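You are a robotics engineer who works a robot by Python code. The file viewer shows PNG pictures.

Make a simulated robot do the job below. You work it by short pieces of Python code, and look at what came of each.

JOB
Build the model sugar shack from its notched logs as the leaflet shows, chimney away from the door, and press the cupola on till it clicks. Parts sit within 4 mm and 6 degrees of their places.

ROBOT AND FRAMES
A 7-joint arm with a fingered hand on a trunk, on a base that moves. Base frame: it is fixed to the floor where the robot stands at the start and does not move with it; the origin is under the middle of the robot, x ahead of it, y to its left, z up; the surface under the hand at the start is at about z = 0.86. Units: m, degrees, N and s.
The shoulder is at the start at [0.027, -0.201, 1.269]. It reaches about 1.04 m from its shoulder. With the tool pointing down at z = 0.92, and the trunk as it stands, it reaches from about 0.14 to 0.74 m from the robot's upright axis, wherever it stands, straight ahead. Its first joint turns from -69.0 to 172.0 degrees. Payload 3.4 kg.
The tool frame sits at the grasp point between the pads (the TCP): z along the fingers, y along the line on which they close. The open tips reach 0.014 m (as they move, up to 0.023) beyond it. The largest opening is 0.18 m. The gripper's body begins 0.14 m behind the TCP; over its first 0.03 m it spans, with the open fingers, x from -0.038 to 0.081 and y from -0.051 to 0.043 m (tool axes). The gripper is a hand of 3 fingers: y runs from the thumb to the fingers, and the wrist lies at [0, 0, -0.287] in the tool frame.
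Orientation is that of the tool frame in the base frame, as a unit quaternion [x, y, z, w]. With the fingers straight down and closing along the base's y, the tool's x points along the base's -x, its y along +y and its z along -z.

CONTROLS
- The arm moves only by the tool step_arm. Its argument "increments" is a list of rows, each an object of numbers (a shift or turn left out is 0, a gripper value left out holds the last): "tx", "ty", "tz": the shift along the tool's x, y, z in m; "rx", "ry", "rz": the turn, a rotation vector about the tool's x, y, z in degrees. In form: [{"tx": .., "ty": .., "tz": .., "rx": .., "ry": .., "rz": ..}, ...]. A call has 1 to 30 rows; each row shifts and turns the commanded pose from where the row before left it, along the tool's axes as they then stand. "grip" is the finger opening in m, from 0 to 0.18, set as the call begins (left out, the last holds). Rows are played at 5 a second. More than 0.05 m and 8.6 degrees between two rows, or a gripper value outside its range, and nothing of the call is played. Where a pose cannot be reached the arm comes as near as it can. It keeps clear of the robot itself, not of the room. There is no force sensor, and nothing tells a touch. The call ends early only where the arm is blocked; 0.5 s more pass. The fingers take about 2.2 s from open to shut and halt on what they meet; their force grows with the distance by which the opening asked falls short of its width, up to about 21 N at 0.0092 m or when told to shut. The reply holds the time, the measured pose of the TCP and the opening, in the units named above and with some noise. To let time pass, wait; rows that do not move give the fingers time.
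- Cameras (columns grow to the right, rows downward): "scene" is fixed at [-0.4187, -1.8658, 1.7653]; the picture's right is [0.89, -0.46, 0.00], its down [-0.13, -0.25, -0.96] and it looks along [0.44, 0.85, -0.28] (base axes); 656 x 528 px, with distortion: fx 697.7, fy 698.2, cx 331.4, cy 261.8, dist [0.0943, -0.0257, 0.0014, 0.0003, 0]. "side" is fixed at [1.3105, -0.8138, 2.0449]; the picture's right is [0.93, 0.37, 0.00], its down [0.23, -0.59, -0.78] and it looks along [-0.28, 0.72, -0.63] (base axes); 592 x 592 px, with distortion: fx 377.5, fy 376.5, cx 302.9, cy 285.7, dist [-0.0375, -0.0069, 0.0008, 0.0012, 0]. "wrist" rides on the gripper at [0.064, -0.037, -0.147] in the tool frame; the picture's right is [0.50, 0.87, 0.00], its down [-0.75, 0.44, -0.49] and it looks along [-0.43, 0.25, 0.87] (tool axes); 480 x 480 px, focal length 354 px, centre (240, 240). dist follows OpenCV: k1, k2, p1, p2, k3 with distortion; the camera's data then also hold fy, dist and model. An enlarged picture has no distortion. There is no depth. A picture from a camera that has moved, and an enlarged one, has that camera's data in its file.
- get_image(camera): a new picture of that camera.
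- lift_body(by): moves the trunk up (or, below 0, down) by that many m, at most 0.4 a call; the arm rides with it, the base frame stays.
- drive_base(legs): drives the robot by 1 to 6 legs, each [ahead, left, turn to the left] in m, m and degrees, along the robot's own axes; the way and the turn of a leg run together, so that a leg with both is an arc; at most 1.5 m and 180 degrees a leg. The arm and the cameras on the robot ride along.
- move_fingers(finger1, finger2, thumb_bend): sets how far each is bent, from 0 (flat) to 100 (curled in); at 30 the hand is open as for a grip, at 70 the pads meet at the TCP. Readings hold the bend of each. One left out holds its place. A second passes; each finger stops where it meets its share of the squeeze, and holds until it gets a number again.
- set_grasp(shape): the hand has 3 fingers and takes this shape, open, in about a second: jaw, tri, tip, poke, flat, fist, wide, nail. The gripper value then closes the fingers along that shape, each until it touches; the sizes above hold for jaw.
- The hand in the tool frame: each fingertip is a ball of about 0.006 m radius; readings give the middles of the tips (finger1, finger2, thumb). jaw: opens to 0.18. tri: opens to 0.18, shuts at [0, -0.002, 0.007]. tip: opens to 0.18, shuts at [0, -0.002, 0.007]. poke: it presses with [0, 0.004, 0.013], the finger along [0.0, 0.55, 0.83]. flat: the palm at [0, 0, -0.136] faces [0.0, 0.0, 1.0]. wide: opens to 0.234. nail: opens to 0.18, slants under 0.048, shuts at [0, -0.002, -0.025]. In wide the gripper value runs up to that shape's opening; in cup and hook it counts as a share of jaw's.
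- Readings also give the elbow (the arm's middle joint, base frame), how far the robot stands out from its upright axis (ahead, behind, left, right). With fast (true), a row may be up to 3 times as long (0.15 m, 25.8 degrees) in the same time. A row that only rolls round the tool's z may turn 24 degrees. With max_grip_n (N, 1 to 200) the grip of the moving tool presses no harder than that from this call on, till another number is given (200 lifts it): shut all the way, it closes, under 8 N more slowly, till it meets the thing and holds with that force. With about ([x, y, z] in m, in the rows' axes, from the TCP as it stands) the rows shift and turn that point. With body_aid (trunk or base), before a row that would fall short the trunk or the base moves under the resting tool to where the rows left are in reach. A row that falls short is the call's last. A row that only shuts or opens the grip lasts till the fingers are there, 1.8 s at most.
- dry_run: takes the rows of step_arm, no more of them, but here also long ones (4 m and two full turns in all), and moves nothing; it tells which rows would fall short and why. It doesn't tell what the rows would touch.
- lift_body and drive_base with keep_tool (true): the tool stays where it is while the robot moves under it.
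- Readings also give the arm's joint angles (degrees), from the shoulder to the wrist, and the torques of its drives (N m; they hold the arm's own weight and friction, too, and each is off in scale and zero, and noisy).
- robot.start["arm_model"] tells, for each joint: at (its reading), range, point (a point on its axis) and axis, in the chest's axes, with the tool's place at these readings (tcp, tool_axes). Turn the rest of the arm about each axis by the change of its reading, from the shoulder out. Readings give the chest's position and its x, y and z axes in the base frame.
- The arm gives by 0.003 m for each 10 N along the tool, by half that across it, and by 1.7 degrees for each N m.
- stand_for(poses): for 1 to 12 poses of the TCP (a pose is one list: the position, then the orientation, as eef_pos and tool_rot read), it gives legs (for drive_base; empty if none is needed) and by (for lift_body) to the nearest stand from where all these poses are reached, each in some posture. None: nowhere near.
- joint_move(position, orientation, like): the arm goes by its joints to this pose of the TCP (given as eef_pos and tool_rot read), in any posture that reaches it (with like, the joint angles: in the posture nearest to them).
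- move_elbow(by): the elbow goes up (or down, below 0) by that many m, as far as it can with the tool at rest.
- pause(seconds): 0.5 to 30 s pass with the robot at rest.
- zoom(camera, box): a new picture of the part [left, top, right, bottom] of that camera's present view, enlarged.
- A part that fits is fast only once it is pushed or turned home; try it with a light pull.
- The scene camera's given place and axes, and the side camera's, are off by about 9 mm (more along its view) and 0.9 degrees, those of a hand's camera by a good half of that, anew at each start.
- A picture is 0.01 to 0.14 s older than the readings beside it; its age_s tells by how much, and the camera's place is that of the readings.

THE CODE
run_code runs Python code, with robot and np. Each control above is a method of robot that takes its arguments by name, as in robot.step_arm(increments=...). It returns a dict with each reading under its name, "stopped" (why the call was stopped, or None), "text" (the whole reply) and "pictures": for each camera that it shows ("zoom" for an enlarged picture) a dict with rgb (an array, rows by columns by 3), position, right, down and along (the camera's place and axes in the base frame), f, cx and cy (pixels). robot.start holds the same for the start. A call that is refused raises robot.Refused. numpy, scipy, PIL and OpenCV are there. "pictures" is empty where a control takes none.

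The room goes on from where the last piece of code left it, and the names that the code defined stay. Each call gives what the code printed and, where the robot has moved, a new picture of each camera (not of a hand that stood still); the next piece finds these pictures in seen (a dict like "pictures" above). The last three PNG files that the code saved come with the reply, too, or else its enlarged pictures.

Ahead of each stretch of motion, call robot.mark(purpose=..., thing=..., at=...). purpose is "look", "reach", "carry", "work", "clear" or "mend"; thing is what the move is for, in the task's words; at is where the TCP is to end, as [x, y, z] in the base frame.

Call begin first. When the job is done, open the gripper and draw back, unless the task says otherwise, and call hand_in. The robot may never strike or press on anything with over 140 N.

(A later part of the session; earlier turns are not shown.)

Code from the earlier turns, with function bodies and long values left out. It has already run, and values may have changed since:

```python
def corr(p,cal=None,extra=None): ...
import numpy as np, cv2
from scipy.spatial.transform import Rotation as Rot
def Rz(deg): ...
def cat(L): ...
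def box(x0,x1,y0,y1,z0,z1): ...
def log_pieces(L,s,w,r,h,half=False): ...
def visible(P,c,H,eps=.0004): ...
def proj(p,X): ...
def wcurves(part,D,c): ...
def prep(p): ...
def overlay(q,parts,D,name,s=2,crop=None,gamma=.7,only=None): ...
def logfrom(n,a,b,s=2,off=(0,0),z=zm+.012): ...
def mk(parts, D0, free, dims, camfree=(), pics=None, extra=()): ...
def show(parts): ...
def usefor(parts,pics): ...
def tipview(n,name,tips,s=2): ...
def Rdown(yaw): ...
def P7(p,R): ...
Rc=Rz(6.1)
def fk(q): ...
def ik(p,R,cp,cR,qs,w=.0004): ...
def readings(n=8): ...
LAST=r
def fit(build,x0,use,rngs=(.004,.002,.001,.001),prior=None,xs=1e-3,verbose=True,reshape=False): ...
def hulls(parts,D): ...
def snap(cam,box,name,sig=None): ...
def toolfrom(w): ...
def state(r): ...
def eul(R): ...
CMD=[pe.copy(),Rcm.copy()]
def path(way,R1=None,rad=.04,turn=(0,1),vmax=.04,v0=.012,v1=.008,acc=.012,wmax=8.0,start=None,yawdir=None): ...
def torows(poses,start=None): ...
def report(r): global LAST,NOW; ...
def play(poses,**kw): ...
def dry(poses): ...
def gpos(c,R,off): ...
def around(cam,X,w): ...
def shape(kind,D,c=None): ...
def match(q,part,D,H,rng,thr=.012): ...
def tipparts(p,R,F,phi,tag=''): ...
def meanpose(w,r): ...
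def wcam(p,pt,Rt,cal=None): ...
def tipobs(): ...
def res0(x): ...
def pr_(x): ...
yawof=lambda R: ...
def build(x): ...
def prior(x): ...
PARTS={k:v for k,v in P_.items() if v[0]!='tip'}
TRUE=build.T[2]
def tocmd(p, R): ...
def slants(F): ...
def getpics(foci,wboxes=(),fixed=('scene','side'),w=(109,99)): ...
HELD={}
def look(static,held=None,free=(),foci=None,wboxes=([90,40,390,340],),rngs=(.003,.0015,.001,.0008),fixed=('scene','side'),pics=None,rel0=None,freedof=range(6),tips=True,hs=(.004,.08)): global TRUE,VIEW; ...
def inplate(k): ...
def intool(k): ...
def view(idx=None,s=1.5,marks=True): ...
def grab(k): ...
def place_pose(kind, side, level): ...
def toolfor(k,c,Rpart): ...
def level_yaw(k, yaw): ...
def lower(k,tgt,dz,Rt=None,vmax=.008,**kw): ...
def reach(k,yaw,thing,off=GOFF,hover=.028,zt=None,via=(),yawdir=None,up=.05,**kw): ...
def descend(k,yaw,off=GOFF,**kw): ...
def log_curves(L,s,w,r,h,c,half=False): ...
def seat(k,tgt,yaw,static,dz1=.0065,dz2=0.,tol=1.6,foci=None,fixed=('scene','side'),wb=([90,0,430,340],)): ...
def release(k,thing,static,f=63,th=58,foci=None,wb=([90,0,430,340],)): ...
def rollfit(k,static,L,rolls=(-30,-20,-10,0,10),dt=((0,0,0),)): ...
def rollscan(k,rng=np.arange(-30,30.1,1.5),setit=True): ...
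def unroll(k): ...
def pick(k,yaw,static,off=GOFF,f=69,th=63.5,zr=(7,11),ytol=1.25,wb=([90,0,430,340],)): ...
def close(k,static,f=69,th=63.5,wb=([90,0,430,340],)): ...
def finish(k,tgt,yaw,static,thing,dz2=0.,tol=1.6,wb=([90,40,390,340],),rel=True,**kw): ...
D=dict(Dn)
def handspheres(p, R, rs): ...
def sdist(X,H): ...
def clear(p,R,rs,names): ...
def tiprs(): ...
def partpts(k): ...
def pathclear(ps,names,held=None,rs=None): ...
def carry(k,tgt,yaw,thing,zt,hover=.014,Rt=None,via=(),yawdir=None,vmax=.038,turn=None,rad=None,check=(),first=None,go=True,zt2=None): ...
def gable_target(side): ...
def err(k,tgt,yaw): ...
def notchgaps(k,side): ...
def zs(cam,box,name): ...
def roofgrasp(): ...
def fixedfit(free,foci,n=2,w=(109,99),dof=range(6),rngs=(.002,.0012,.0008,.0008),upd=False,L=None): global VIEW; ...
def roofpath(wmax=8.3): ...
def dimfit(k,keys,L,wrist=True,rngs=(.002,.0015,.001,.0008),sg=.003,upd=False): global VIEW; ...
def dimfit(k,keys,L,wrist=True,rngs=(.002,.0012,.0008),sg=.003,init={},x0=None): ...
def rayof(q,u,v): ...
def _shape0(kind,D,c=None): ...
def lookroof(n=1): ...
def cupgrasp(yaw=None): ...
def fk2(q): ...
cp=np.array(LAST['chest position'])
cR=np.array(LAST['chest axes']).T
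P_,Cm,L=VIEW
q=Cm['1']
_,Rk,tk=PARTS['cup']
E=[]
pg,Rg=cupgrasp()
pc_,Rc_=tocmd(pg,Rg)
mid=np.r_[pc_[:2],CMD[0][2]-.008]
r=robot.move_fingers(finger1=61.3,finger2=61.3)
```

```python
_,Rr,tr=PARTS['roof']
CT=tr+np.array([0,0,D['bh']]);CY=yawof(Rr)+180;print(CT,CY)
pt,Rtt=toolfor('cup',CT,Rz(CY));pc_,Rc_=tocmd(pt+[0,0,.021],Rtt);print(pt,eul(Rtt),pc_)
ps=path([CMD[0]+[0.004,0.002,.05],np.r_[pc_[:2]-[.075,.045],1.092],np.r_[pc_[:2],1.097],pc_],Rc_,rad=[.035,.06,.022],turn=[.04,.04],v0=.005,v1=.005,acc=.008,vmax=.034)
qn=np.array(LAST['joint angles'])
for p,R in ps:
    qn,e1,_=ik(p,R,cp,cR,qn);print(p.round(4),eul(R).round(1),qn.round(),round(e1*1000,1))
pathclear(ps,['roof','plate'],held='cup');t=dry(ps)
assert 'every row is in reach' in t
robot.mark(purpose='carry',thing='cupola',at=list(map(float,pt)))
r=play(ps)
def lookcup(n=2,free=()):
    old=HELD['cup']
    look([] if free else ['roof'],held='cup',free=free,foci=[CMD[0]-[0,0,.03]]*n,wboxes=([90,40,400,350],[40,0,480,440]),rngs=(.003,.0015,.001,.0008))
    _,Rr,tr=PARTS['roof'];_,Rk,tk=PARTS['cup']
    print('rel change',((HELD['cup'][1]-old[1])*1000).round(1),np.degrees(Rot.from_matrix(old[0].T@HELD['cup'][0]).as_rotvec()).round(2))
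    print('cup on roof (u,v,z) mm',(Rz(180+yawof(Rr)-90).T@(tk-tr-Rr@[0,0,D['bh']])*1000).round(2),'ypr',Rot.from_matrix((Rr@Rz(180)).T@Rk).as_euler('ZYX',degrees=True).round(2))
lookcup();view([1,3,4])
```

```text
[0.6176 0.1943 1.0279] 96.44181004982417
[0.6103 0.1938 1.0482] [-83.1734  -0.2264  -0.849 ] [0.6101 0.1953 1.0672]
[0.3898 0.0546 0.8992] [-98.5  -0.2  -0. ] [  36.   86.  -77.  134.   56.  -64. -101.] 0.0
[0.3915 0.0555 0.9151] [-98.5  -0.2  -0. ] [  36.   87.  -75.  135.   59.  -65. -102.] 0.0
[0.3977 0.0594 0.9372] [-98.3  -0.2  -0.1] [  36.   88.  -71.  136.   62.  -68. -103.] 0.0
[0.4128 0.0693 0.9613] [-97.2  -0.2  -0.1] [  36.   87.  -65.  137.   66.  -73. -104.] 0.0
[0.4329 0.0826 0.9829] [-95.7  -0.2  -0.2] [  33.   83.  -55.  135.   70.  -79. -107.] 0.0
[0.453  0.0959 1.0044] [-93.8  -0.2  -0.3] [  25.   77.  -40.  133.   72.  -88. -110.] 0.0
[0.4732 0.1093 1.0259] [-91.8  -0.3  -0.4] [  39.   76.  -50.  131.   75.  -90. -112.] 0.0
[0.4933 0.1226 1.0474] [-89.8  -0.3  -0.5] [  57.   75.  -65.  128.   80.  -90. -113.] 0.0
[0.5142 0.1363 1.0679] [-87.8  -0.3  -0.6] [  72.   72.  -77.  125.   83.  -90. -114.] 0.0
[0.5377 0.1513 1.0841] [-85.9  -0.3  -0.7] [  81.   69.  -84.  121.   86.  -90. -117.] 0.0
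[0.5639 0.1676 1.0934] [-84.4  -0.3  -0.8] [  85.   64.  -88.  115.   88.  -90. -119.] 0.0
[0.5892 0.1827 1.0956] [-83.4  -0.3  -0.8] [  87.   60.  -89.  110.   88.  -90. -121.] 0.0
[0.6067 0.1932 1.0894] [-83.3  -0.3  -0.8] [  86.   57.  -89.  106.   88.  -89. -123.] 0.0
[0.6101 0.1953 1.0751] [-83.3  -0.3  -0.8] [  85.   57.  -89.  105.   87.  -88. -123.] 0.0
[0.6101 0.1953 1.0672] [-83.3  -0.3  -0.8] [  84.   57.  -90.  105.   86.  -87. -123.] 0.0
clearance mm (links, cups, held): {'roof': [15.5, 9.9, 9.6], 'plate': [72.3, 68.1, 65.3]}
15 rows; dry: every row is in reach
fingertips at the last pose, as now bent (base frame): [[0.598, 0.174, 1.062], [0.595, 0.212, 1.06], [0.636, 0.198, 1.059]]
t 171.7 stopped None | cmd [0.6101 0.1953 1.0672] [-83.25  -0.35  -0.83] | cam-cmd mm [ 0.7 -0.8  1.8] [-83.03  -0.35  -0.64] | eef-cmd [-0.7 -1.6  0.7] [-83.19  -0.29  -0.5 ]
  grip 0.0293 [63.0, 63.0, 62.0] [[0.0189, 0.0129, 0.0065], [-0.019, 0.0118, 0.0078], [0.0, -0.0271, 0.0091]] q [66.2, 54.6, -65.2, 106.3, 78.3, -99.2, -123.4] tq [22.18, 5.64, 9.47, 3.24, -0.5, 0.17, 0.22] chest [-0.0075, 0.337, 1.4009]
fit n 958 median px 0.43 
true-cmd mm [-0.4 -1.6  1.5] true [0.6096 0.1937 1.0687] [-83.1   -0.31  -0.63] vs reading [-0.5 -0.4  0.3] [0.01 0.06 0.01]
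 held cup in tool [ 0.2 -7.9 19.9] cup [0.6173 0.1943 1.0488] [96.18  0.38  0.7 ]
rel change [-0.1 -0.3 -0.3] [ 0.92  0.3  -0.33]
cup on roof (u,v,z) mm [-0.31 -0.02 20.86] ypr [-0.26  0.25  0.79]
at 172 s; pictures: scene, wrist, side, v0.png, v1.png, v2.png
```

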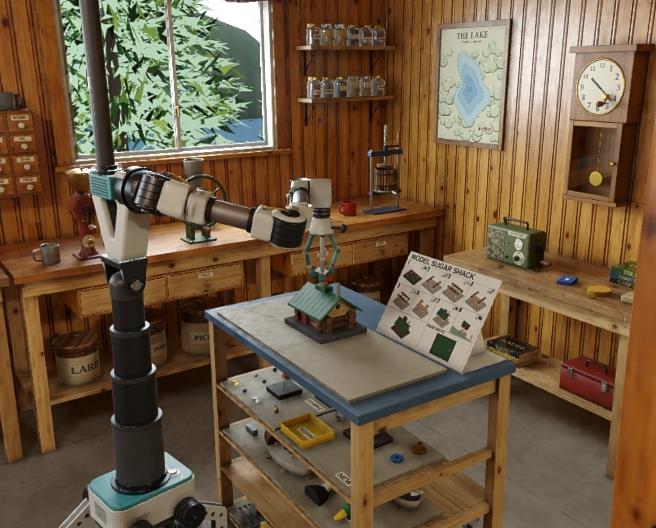

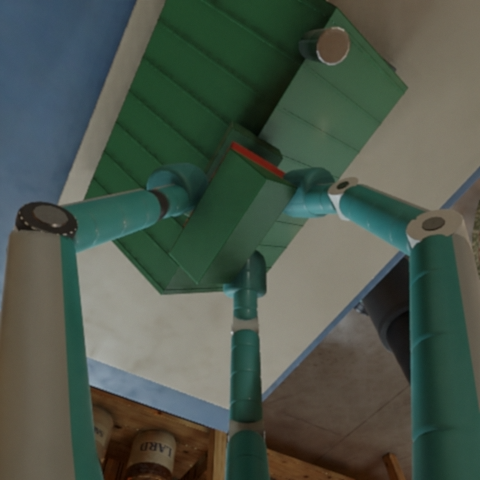

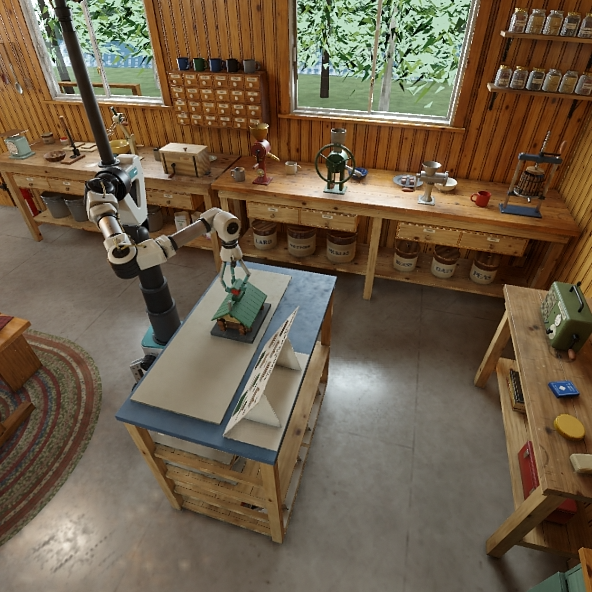

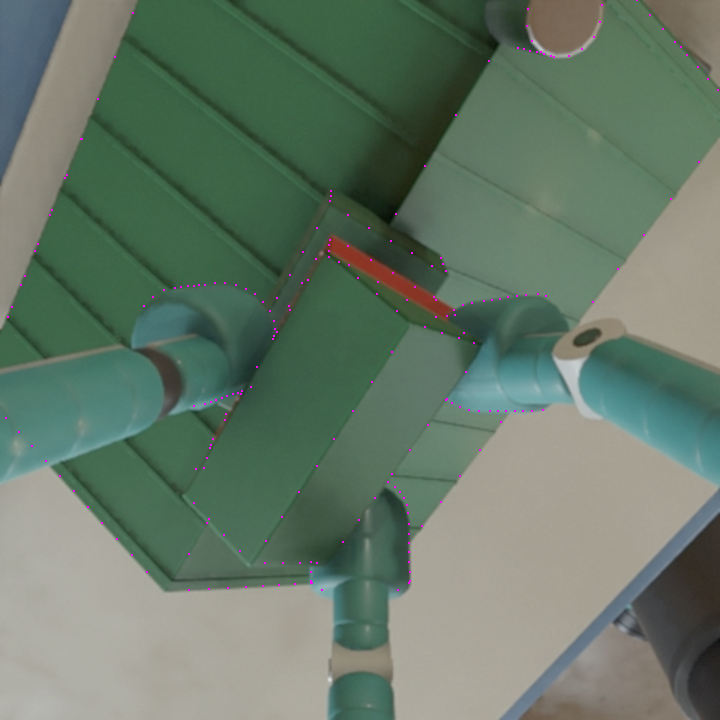

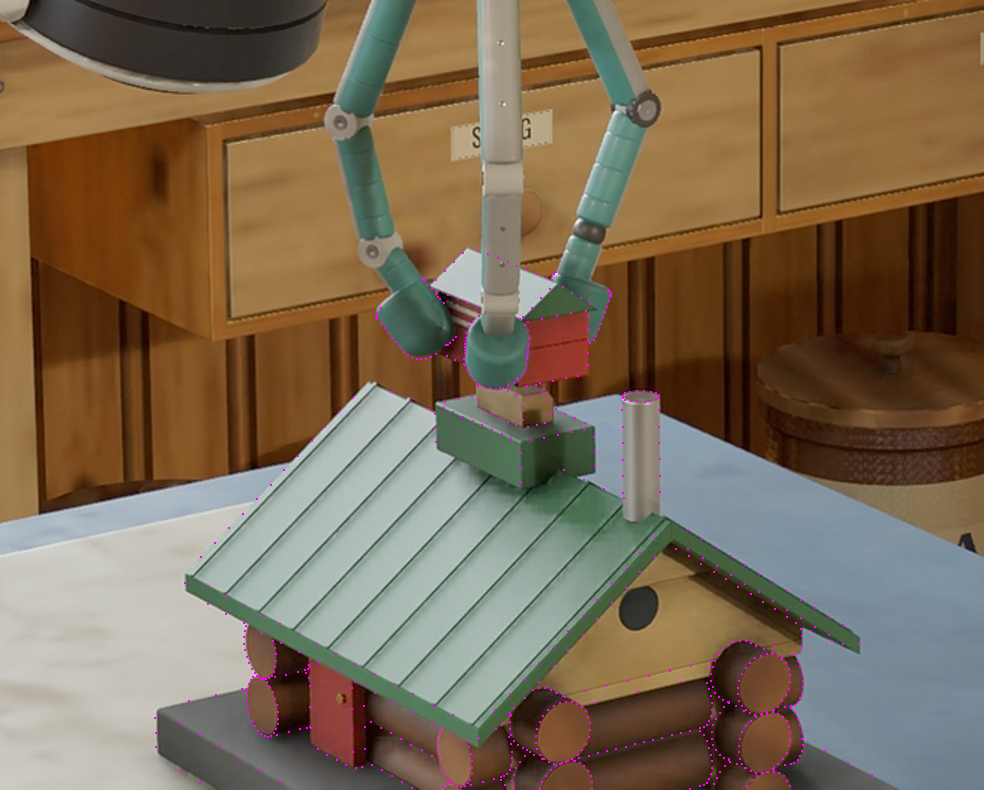

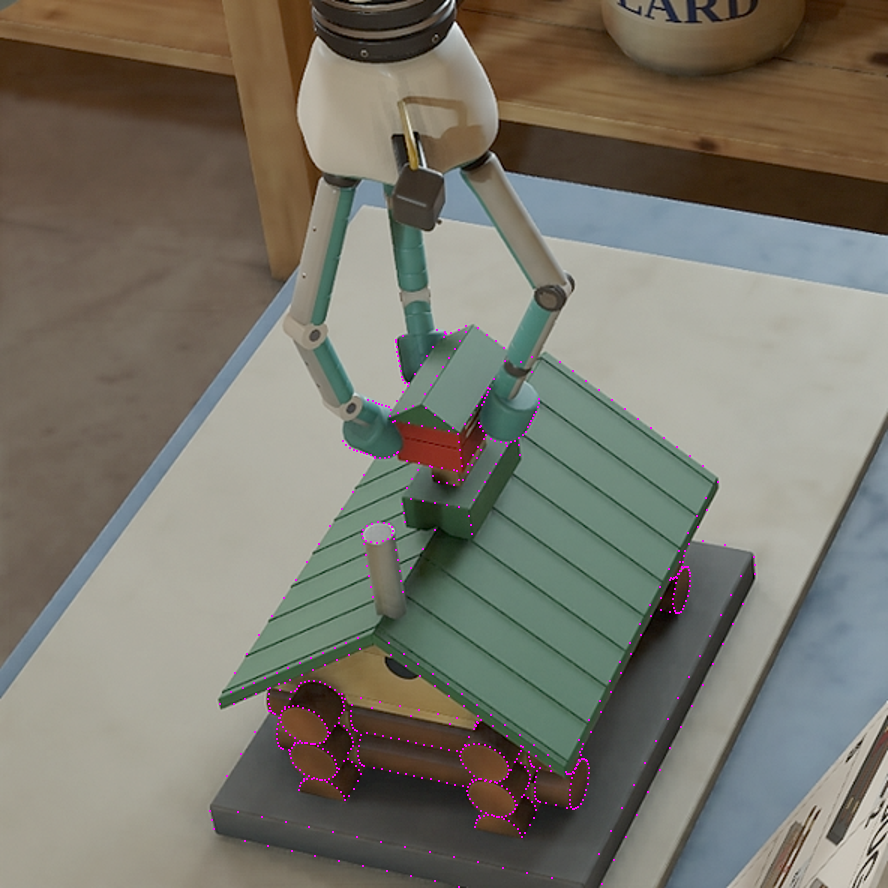

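```python
lower('cup',CT,.008,Rt=Rz(CY),vmax=.005)
lookcup();view([3,4])
```

```text
t 172.8 stopped None | cmd [0.6102 0.1951 1.0543] [-82.99   0.03  -0.12] | cam-cmd mm [ 0.3 -1.3  1.1] [-82.57  -0.15  -0.08] | eef-cmd [-0.4 -0.8  2.1] [-82.71  -0.16  -0.01]
  grip 0.0293 [63.0, 63.0, 62.0] [[0.0189, 0.0129, 0.0065], [-0.019, 0.0118, 0.0078], [0.0, -0.0271, 0.0091]] q [64.9, 54.8, -65.6, 106.6, 77.0, -97.4, -124.0] tq [21.08, 5.46, 9.32, 4.22, -0.63, 0.47, 0.24] chest [-0.0076, 0.3369, 1.4009]
fit n 970 median px 0.45 
true-cmd mm [-0.2 -1.4  2.1] true [0.6099 0.1937 1.0564] [-82.62  -0.15  -0.11] vs reading [-0.2 -0.4  0.5] [-0.    0.06  0.01]
 held cup in tool [ 0.2 -7.8 20. ] cup [0.6177 0.1944 1.0363] [96.64  0.27  0.33]
rel change [0.  0.1 0.2] [ 0.15  0.05 -0.02]
cup on roof (u,v,z) mm [0.08 0.07 8.39] ypr [0.2  0.14 0.41]
at 173 s; pictures: scene, wrist, side, v0.png, v1.png
```

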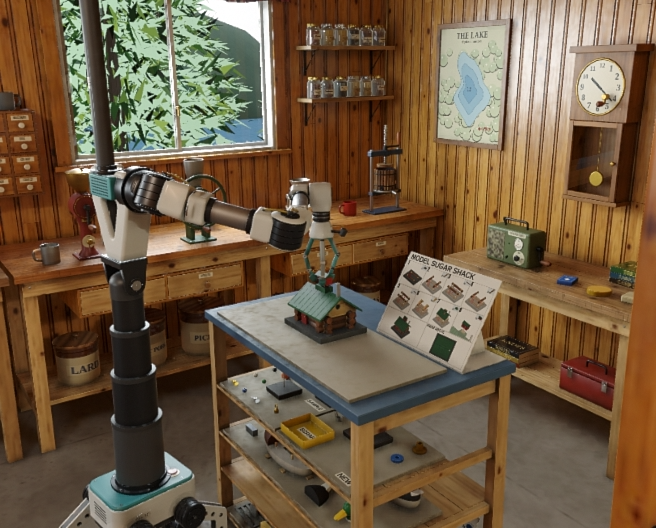

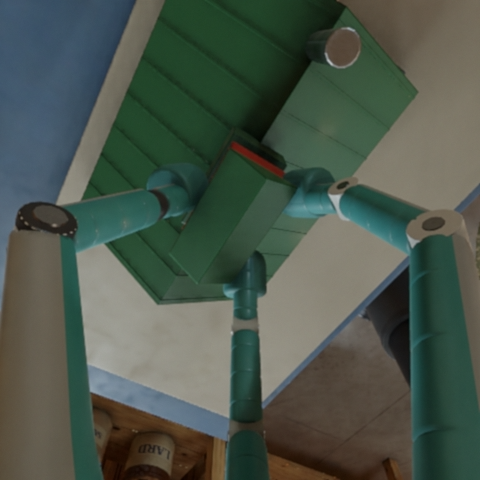

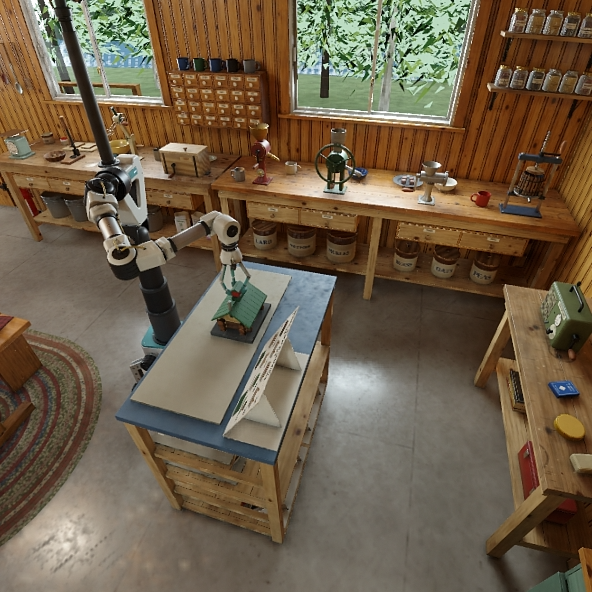

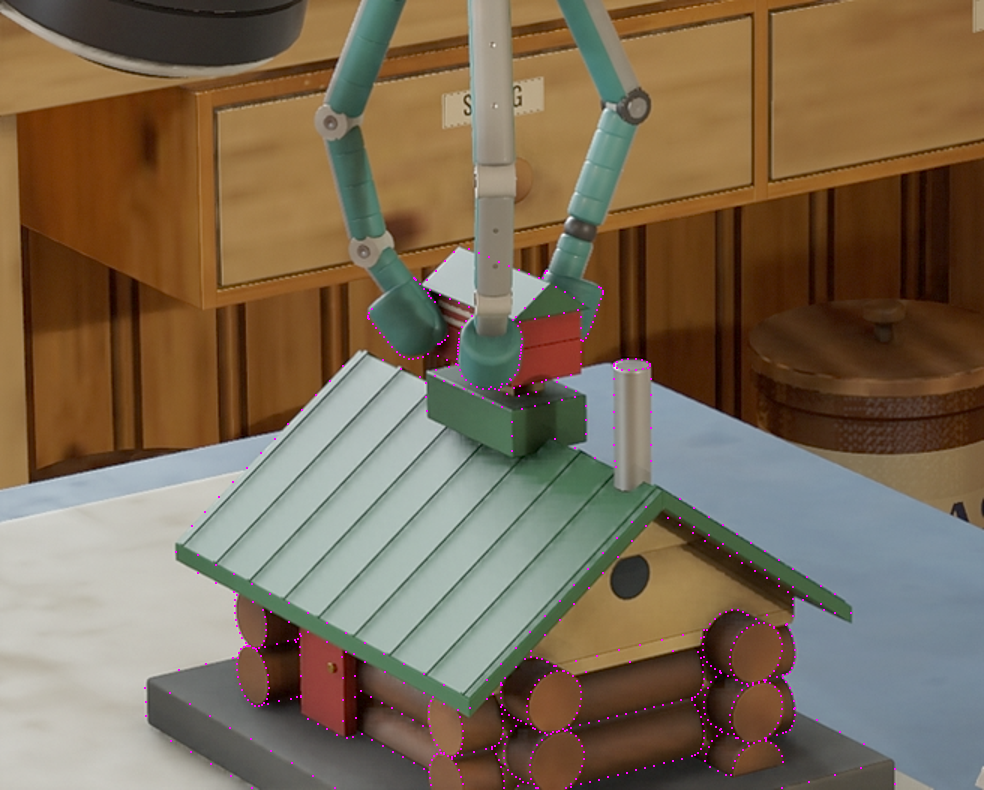

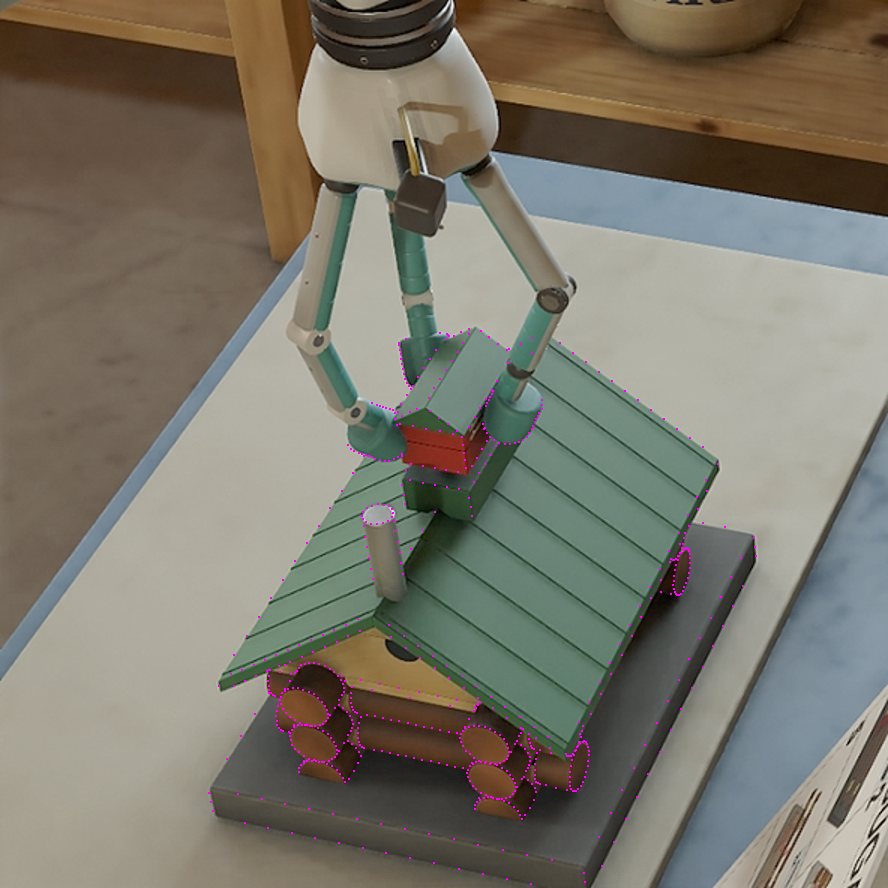

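```python
robot.mark(purpose='work',thing='cupola',at=list(map(float,TRUE[0]-[0,0,.0084])))
p0,R0=CMD[0].copy(),CMD[1].copy()
r=play([(p0-[0,0,d],R0) for d in(.003,.006,.0085,.0105)])
lookcup(free=['roof']);print(inplate('roof'));view([3,4])
```

```text
t 173.9 stopped None | cmd [0.6102 0.1951 1.0438] [-82.99   0.03  -0.12] | cam-cmd mm [ 1.3 -0.7  3.5] [-82.72  -0.06   0.14] | eef-cmd [-0.7 -1.7  2.9] [-82.71  -0.09   0.08]
  grip 0.0293 [63.0, 63.0, 62.0] [[0.0189, 0.0129, 0.0065], [-0.0186, 0.0122, 0.0069], [-0.0002, -0.0273, 0.0082]] q [64.1, 54.7, -65.9, 106.2, 76.1, -96.5, -124.2] tq [18.59, 3.55, 7.68, 3.27, -0.43, 0.92, 0.11] chest [-0.0079, 0.3363, 1.4013]
fit n 1581 median px 0.37 
true-cmd mm [-0.1 -0.9  3.7] true [0.6101 0.1942 1.0475] [-82.72  -0.06   0.06] vs reading [-0.3  0.3  0.5] [ 0.01  0.05 -0.  ]
 held cup in tool [ 0.6 -8.  18.9] cup [0.6181 0.1946 1.0286] [96.27 -0.11 -0.5 ]
 roof [0.6179 0.1945 1.0147] [-83.64  -0.05  -0.01]
rel change [ 0.4 -0.1 -1.1] [-0.66 -0.28 -0.28]
cup on roof (u,v,z) mm [0.22 0.13 0.7 ] ypr [-0.09 -0.16 -0.51]
(array([ -1.1,   0.6, 122.7]), array([-89.65,  -0.05,  -0.01]))
at 174 s; pictures: scene, wrist, side, v0.png, v1.png
```

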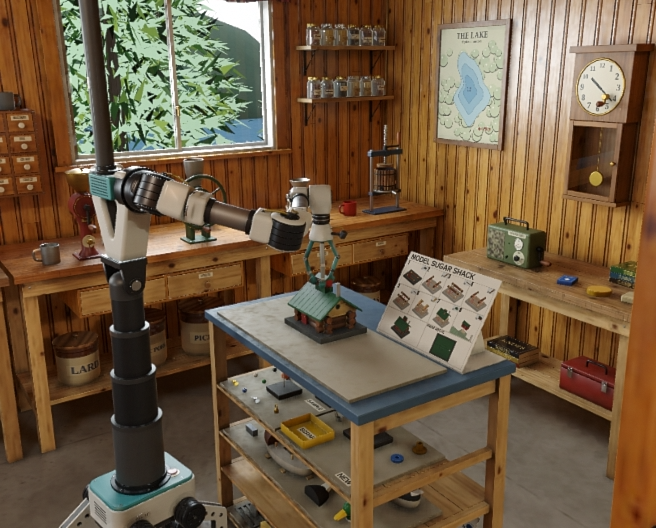

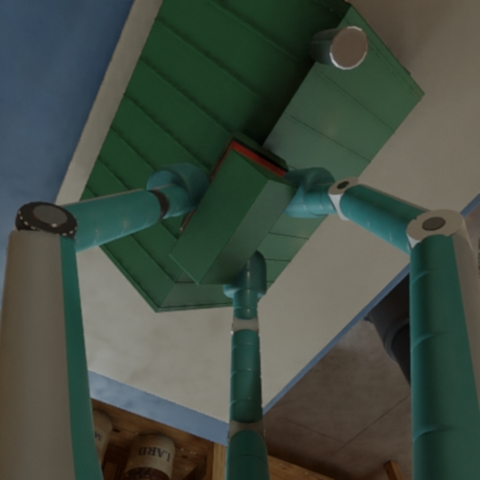

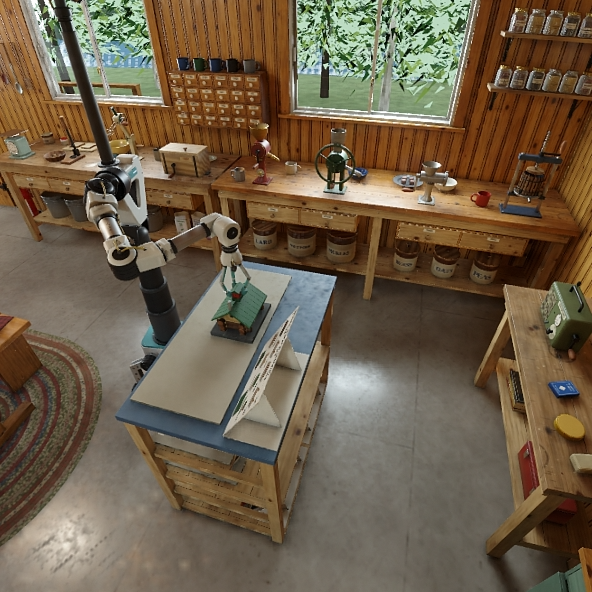

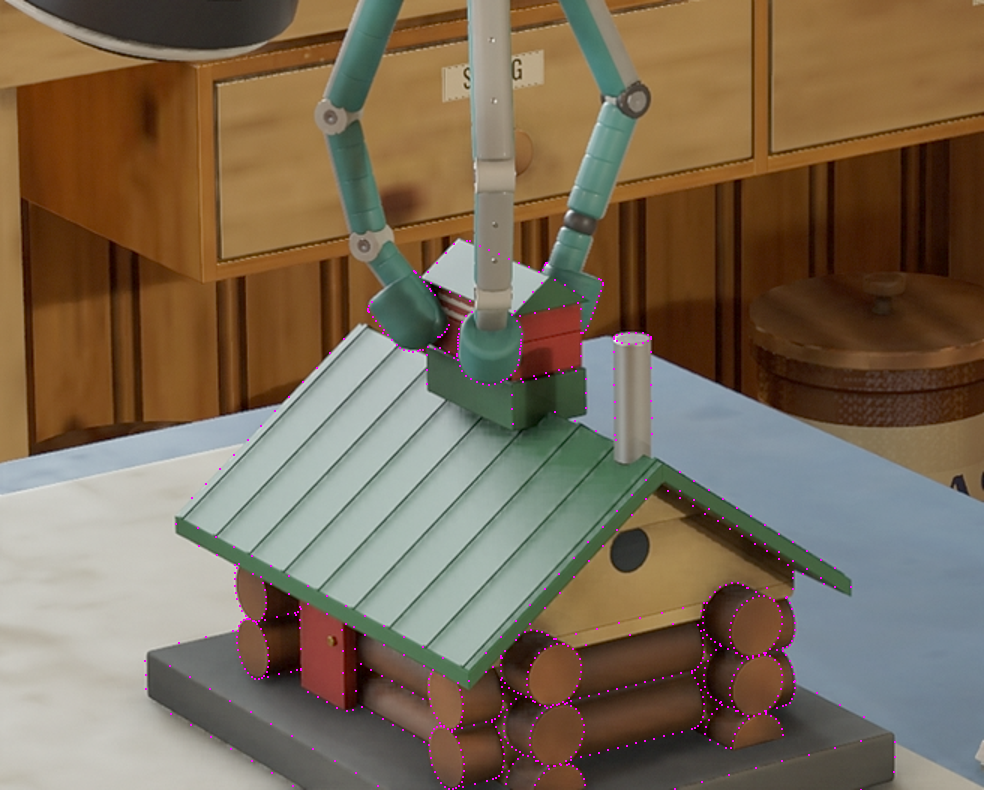

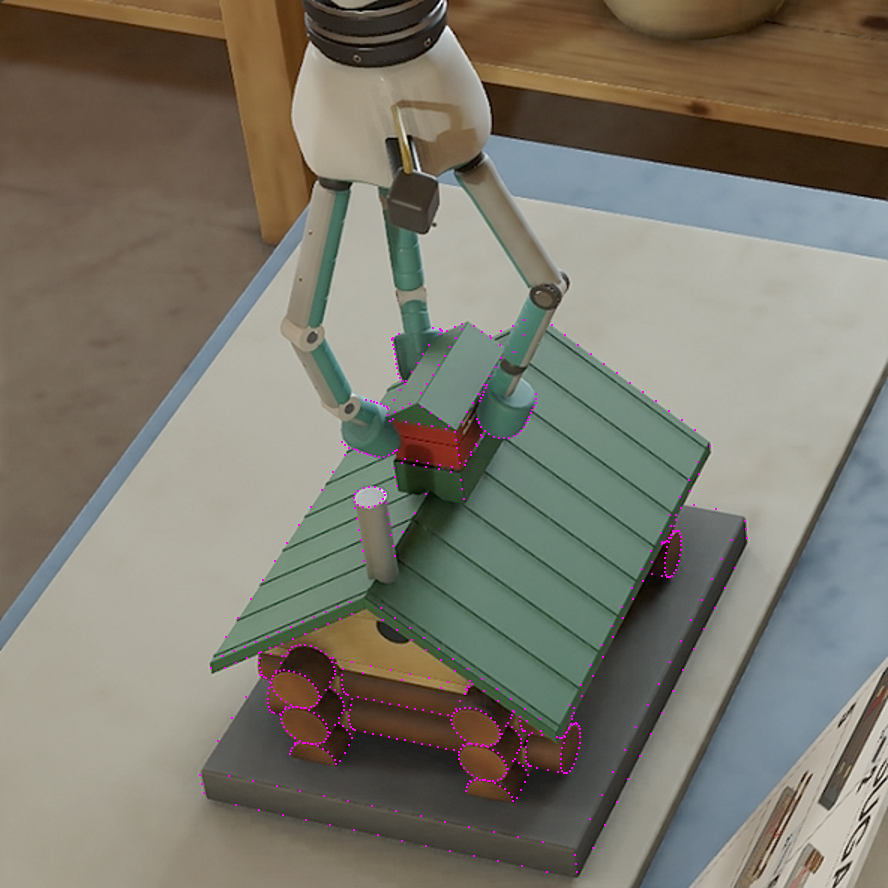

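```python
p0,R0=CMD[0].copy(),CMD[1].copy()
r=play([(p0-[0,0,d],R0) for d in(.002,.004,.006)]);print(r['text'])
lookcup(free=['roof']);print(inplate('roof'));view([3,4])
```

```text
t 174.8 stopped None | cmd [0.6102 0.1951 1.0378] [-82.99   0.03  -0.12] | cam-cmd mm [ 2.6 -0.3  5.7] [-82.68  -0.03   0.48] | eef-cmd [-0.8 -0.5  6.4] [-82.62  -0.19   0.47]
  grip 0.0293 [62.0, 63.0, 62.0] [[0.0198, 0.0131, 0.0079], [-0.0194, 0.0124, 0.0075], [0.0005, -0.0254, 0.0082]] q [63.8, 54.7, -65.9, 106.2, 75.6, -96.0, -124.3] tq [14.88, 4.28, 4.74, 2.94, 0.32, 0.39, 0.14] chest [-0.0098, 0.3358, 1.4004]
time: 174.8
eef_pos: [0.6094, 0.1946, 1.0442]
tool_rot: [0.751, -0.66, 0.004, -0.002]
grip_width: 0.0293
shape: fingers
bend: [62.0, 63.0, 62.0]
fingertips: [[0.0198, 0.0131, 0.0079], [-0.0194, 0.0124, 0.0075], [0.0005, -0.0254, 0.0082]]
joint angles: [63.8, 54.7, -65.9, 106.2, 75.6, -96.0, -124.3]
joint torques: [14.88, 4.28, 4.74, 2.94, 0.32, 0.39, 0.14]
elbow: [0.3554, -0.071, 1.3032]
joints allow a turn about the tool's z of: [300.0, -40.0]
trunk travel left (down, up): [-0.508, 0.034]
robot x, y, heading: [-0.0151, 0.3406, 15.3]
stands out: [0.637, 0.264, 0.256, 0.586]
chest position: [-0.0098, 0.3358, 1.4004]
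chest axes: [[0.9637, 0.2669, -0.0026], [-0.2668, 0.9637, 0.0046], [0.0037, -0.0037, 1.0]]
fit n 1561 median px 0.42 
true-cmd mm [ 0.5 -0.7  6.8] true [0.6107 0.1944 1.0446] [-82.66  -0.11   0.45] vs reading [-0.4 -0.2  0.8] [-0.    0.03 -0.01]
 held cup in tool [ 0.6 -6.9 16.3] cup [0.6178 0.1947 1.0283] [96.49 -0.27 -0.97]
 roof [0.6176 0.1946 1.0146] [-83.6   -0.03   0.11]
rel change [-0.   1.1 -2.6] [-0.07 -0.21  0.16]
cup on roof (u,v,z) mm [0.23 0.08 0.51] ypr [ 0.09 -0.31 -0.86]
(array([ -1.4,   0.8, 122.6]), array([-89.61,  -0.03,   0.11]))
at 175 s; pictures: scene, wrist, side, v0.png, v1.png
```

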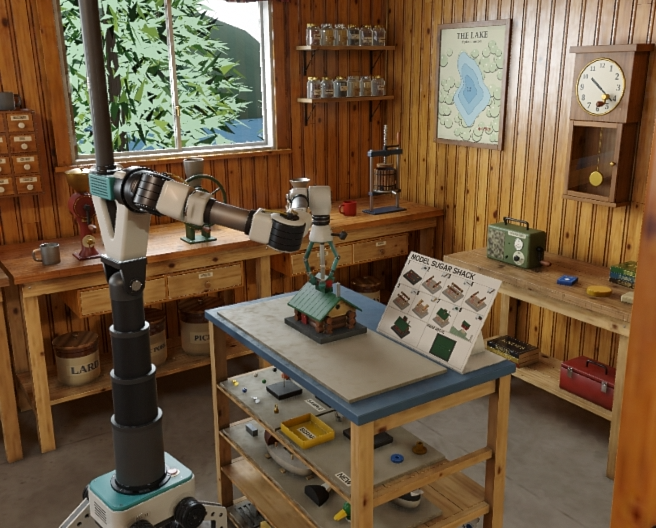

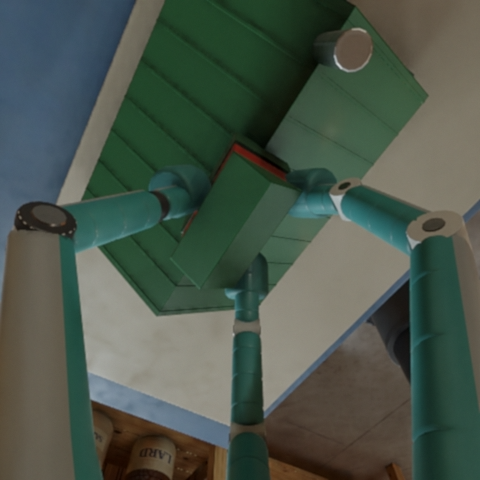

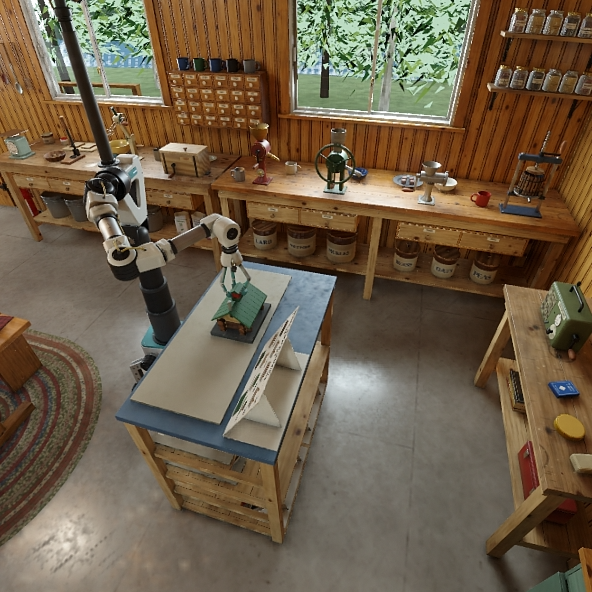

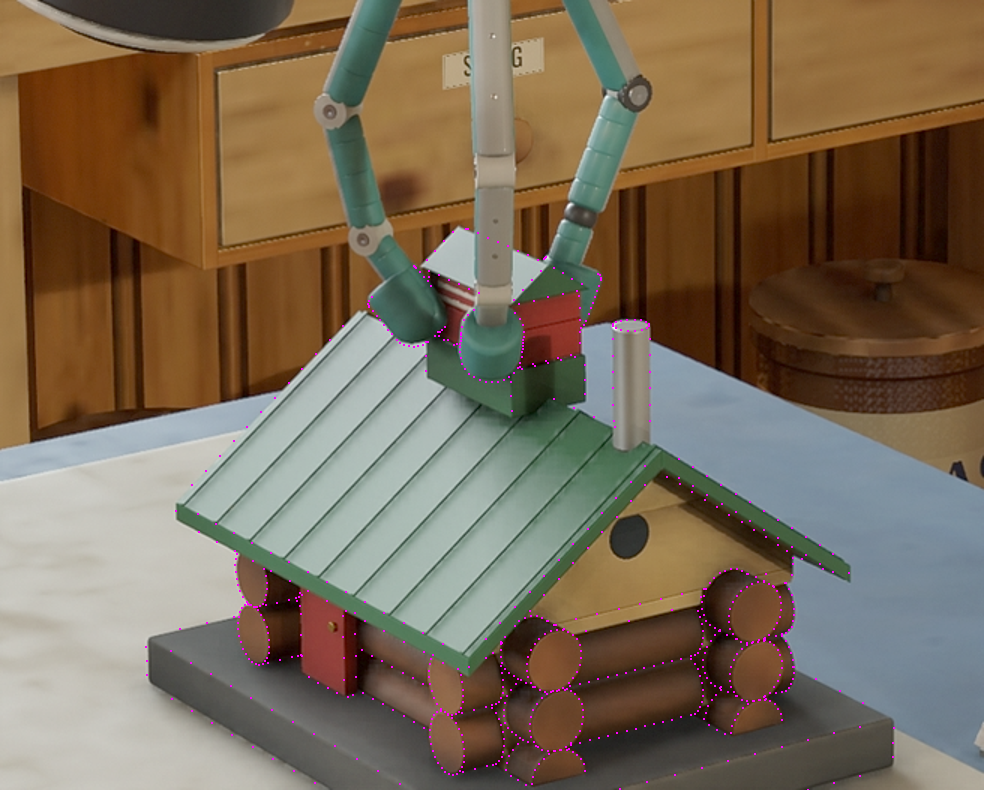

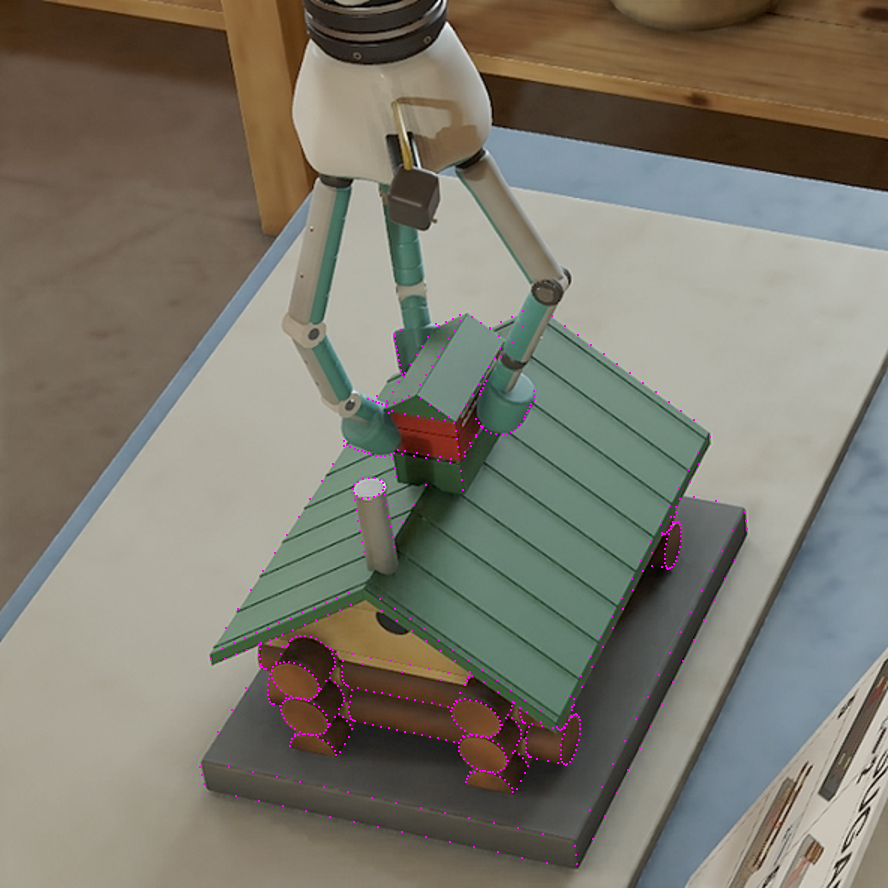

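```python
Xj=PARTS['cup'][2]+Rc@[0,-.028,0]
qa=snap('scene',around('scene',Xj,22),'tmp');qb=snap('side',around('side',Xj,16),'tmp')
overlay(corr(qa),{},D,'v0',s=1.4,gamma=.55);overlay(corr(qb),{},D,'v1',s=1.4,gamma=.55)
qw=snap('wrist',[200,110,310,220],'tmp');overlay({**qw},{},D,'v2',s=1.6,gamma=.55)
```

```text
at 175 s; pictures: v0.png, v1.png, v2.png
```

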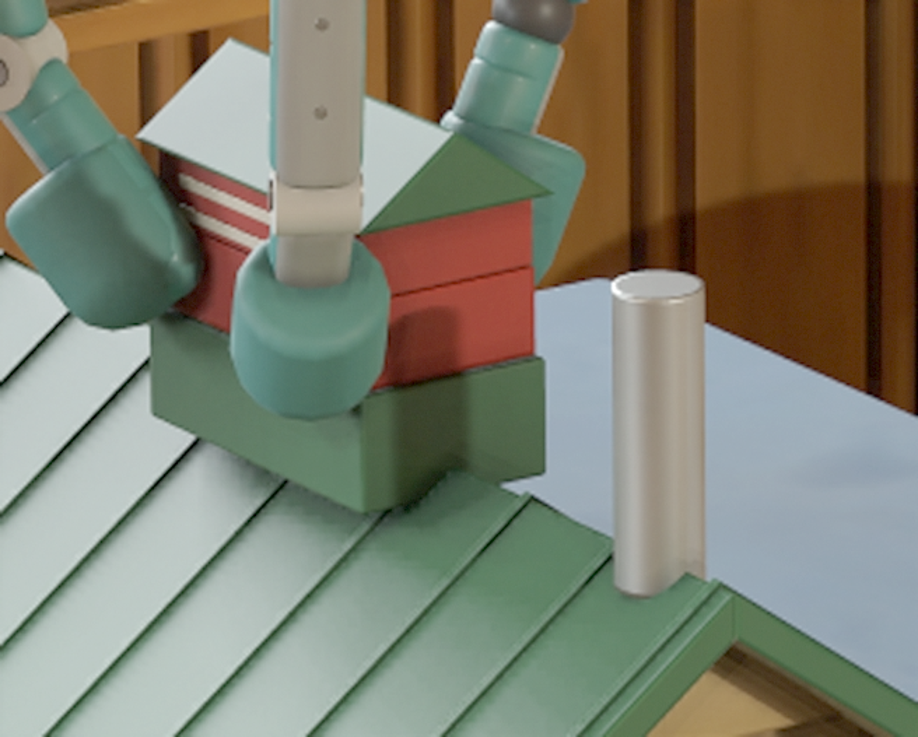

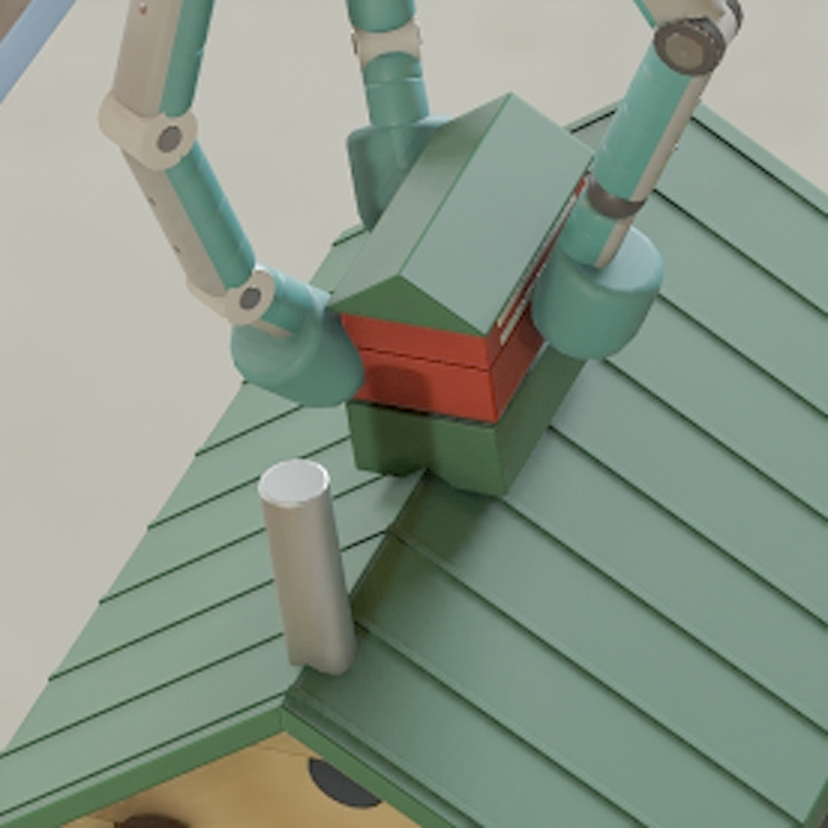

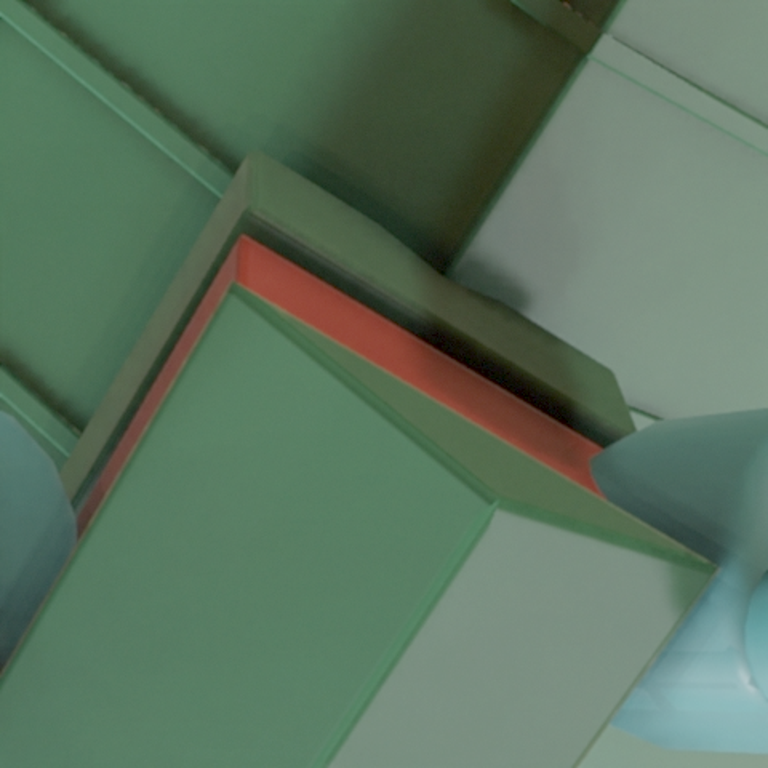

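```python
robot.mark(purpose='work',thing='cupola',at=list(map(float,TRUE[0]+[0,0,.004])))
p0,R0=CMD[0].copy(),CMD[1].copy()
r=play([(p0+[0,0,d],R0) for d in(.004,.007,.009)])
old=HELD['cup'];roof0=PARTS['roof']
look(['plate'],held='cup',free=['roof'],foci=[CMD[0]-[0,0,.03]]*2,wboxes=([90,40,400,350],[40,0,480,440]),rngs=(.005,.003,.0015,.001,.0008))
lookcup(free=['roof']);print(inplate('roof'),inplate('cup'));view([3,4])
```

```text
t 176.0 stopped None | cmd [0.6102 0.1951 1.0468] [-82.99   0.03  -0.12] | cam-cmd mm [ 1.   0.  -0.6] [-82.67  -0.13  -0.02] | eef-cmd [-1.5 -0.2 -0.8] [-82.78  -0.16  -0.01]
  grip 0.0293 [63.0, 63.0, 61.0] [[0.0198, 0.0131, 0.0079], [-0.0187, 0.012, 0.0075], [0.0004, -0.0267, 0.0081]] q [64.0, 54.8, -65.8, 106.4, 76.2, -96.6, -124.1] tq [23.2, 5.42, 10.33, 3.66, -0.59, 0.2, 0.25] chest [-0.0058, 0.337, 1.401]
fit n 1585 median px 0.41 
true-cmd mm [-0.5 -0.6  0.4] true [0.6097 0.1945 1.0471] [-82.69  -0.19  -0.07] vs reading [-0.2 -0.5  1.1] [-0.05  0.05  0.03]
 held cup in tool [ 0.3 -7.6 17.6] cup [0.6173 0.1951 1.0296] [96.2  -0.49 -0.53]
 roof [0.6169 0.1949 1.0158] [-83.64   0.07  -0.21]
fit n 1570 median px 0.4 
true-cmd mm [-0.4 -0.6  0.4] true [0.6098 0.1945 1.0472] [-82.71  -0.19  -0.04] vs reading [-0.2 -0.5  1.1] [-0.04  0.02  0.02]
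 held cup in tool [ 0.3 -7.6 17.7] cup [0.6174 0.1951 1.0295] [96.17 -0.42 -0.58]
 roof [0.617  0.195  1.0158] [-83.67   0.08  -0.19]
rel change [0.  0.  0.1] [-0.02  0.07 -0.01]
cup on roof (u,v,z) mm [0.38 0.15 0.55] ypr [-0.16 -0.33 -0.77]
(array([ -2. ,   1.2, 123.7]), array([-89.68,   0.08,  -0.19])) (array([ -1.6,   1.3, 137.5]), array([90.16, -0.42, -0.58]))
at 176 s; pictures: scene, wrist, side, v0.png, v1.png
```

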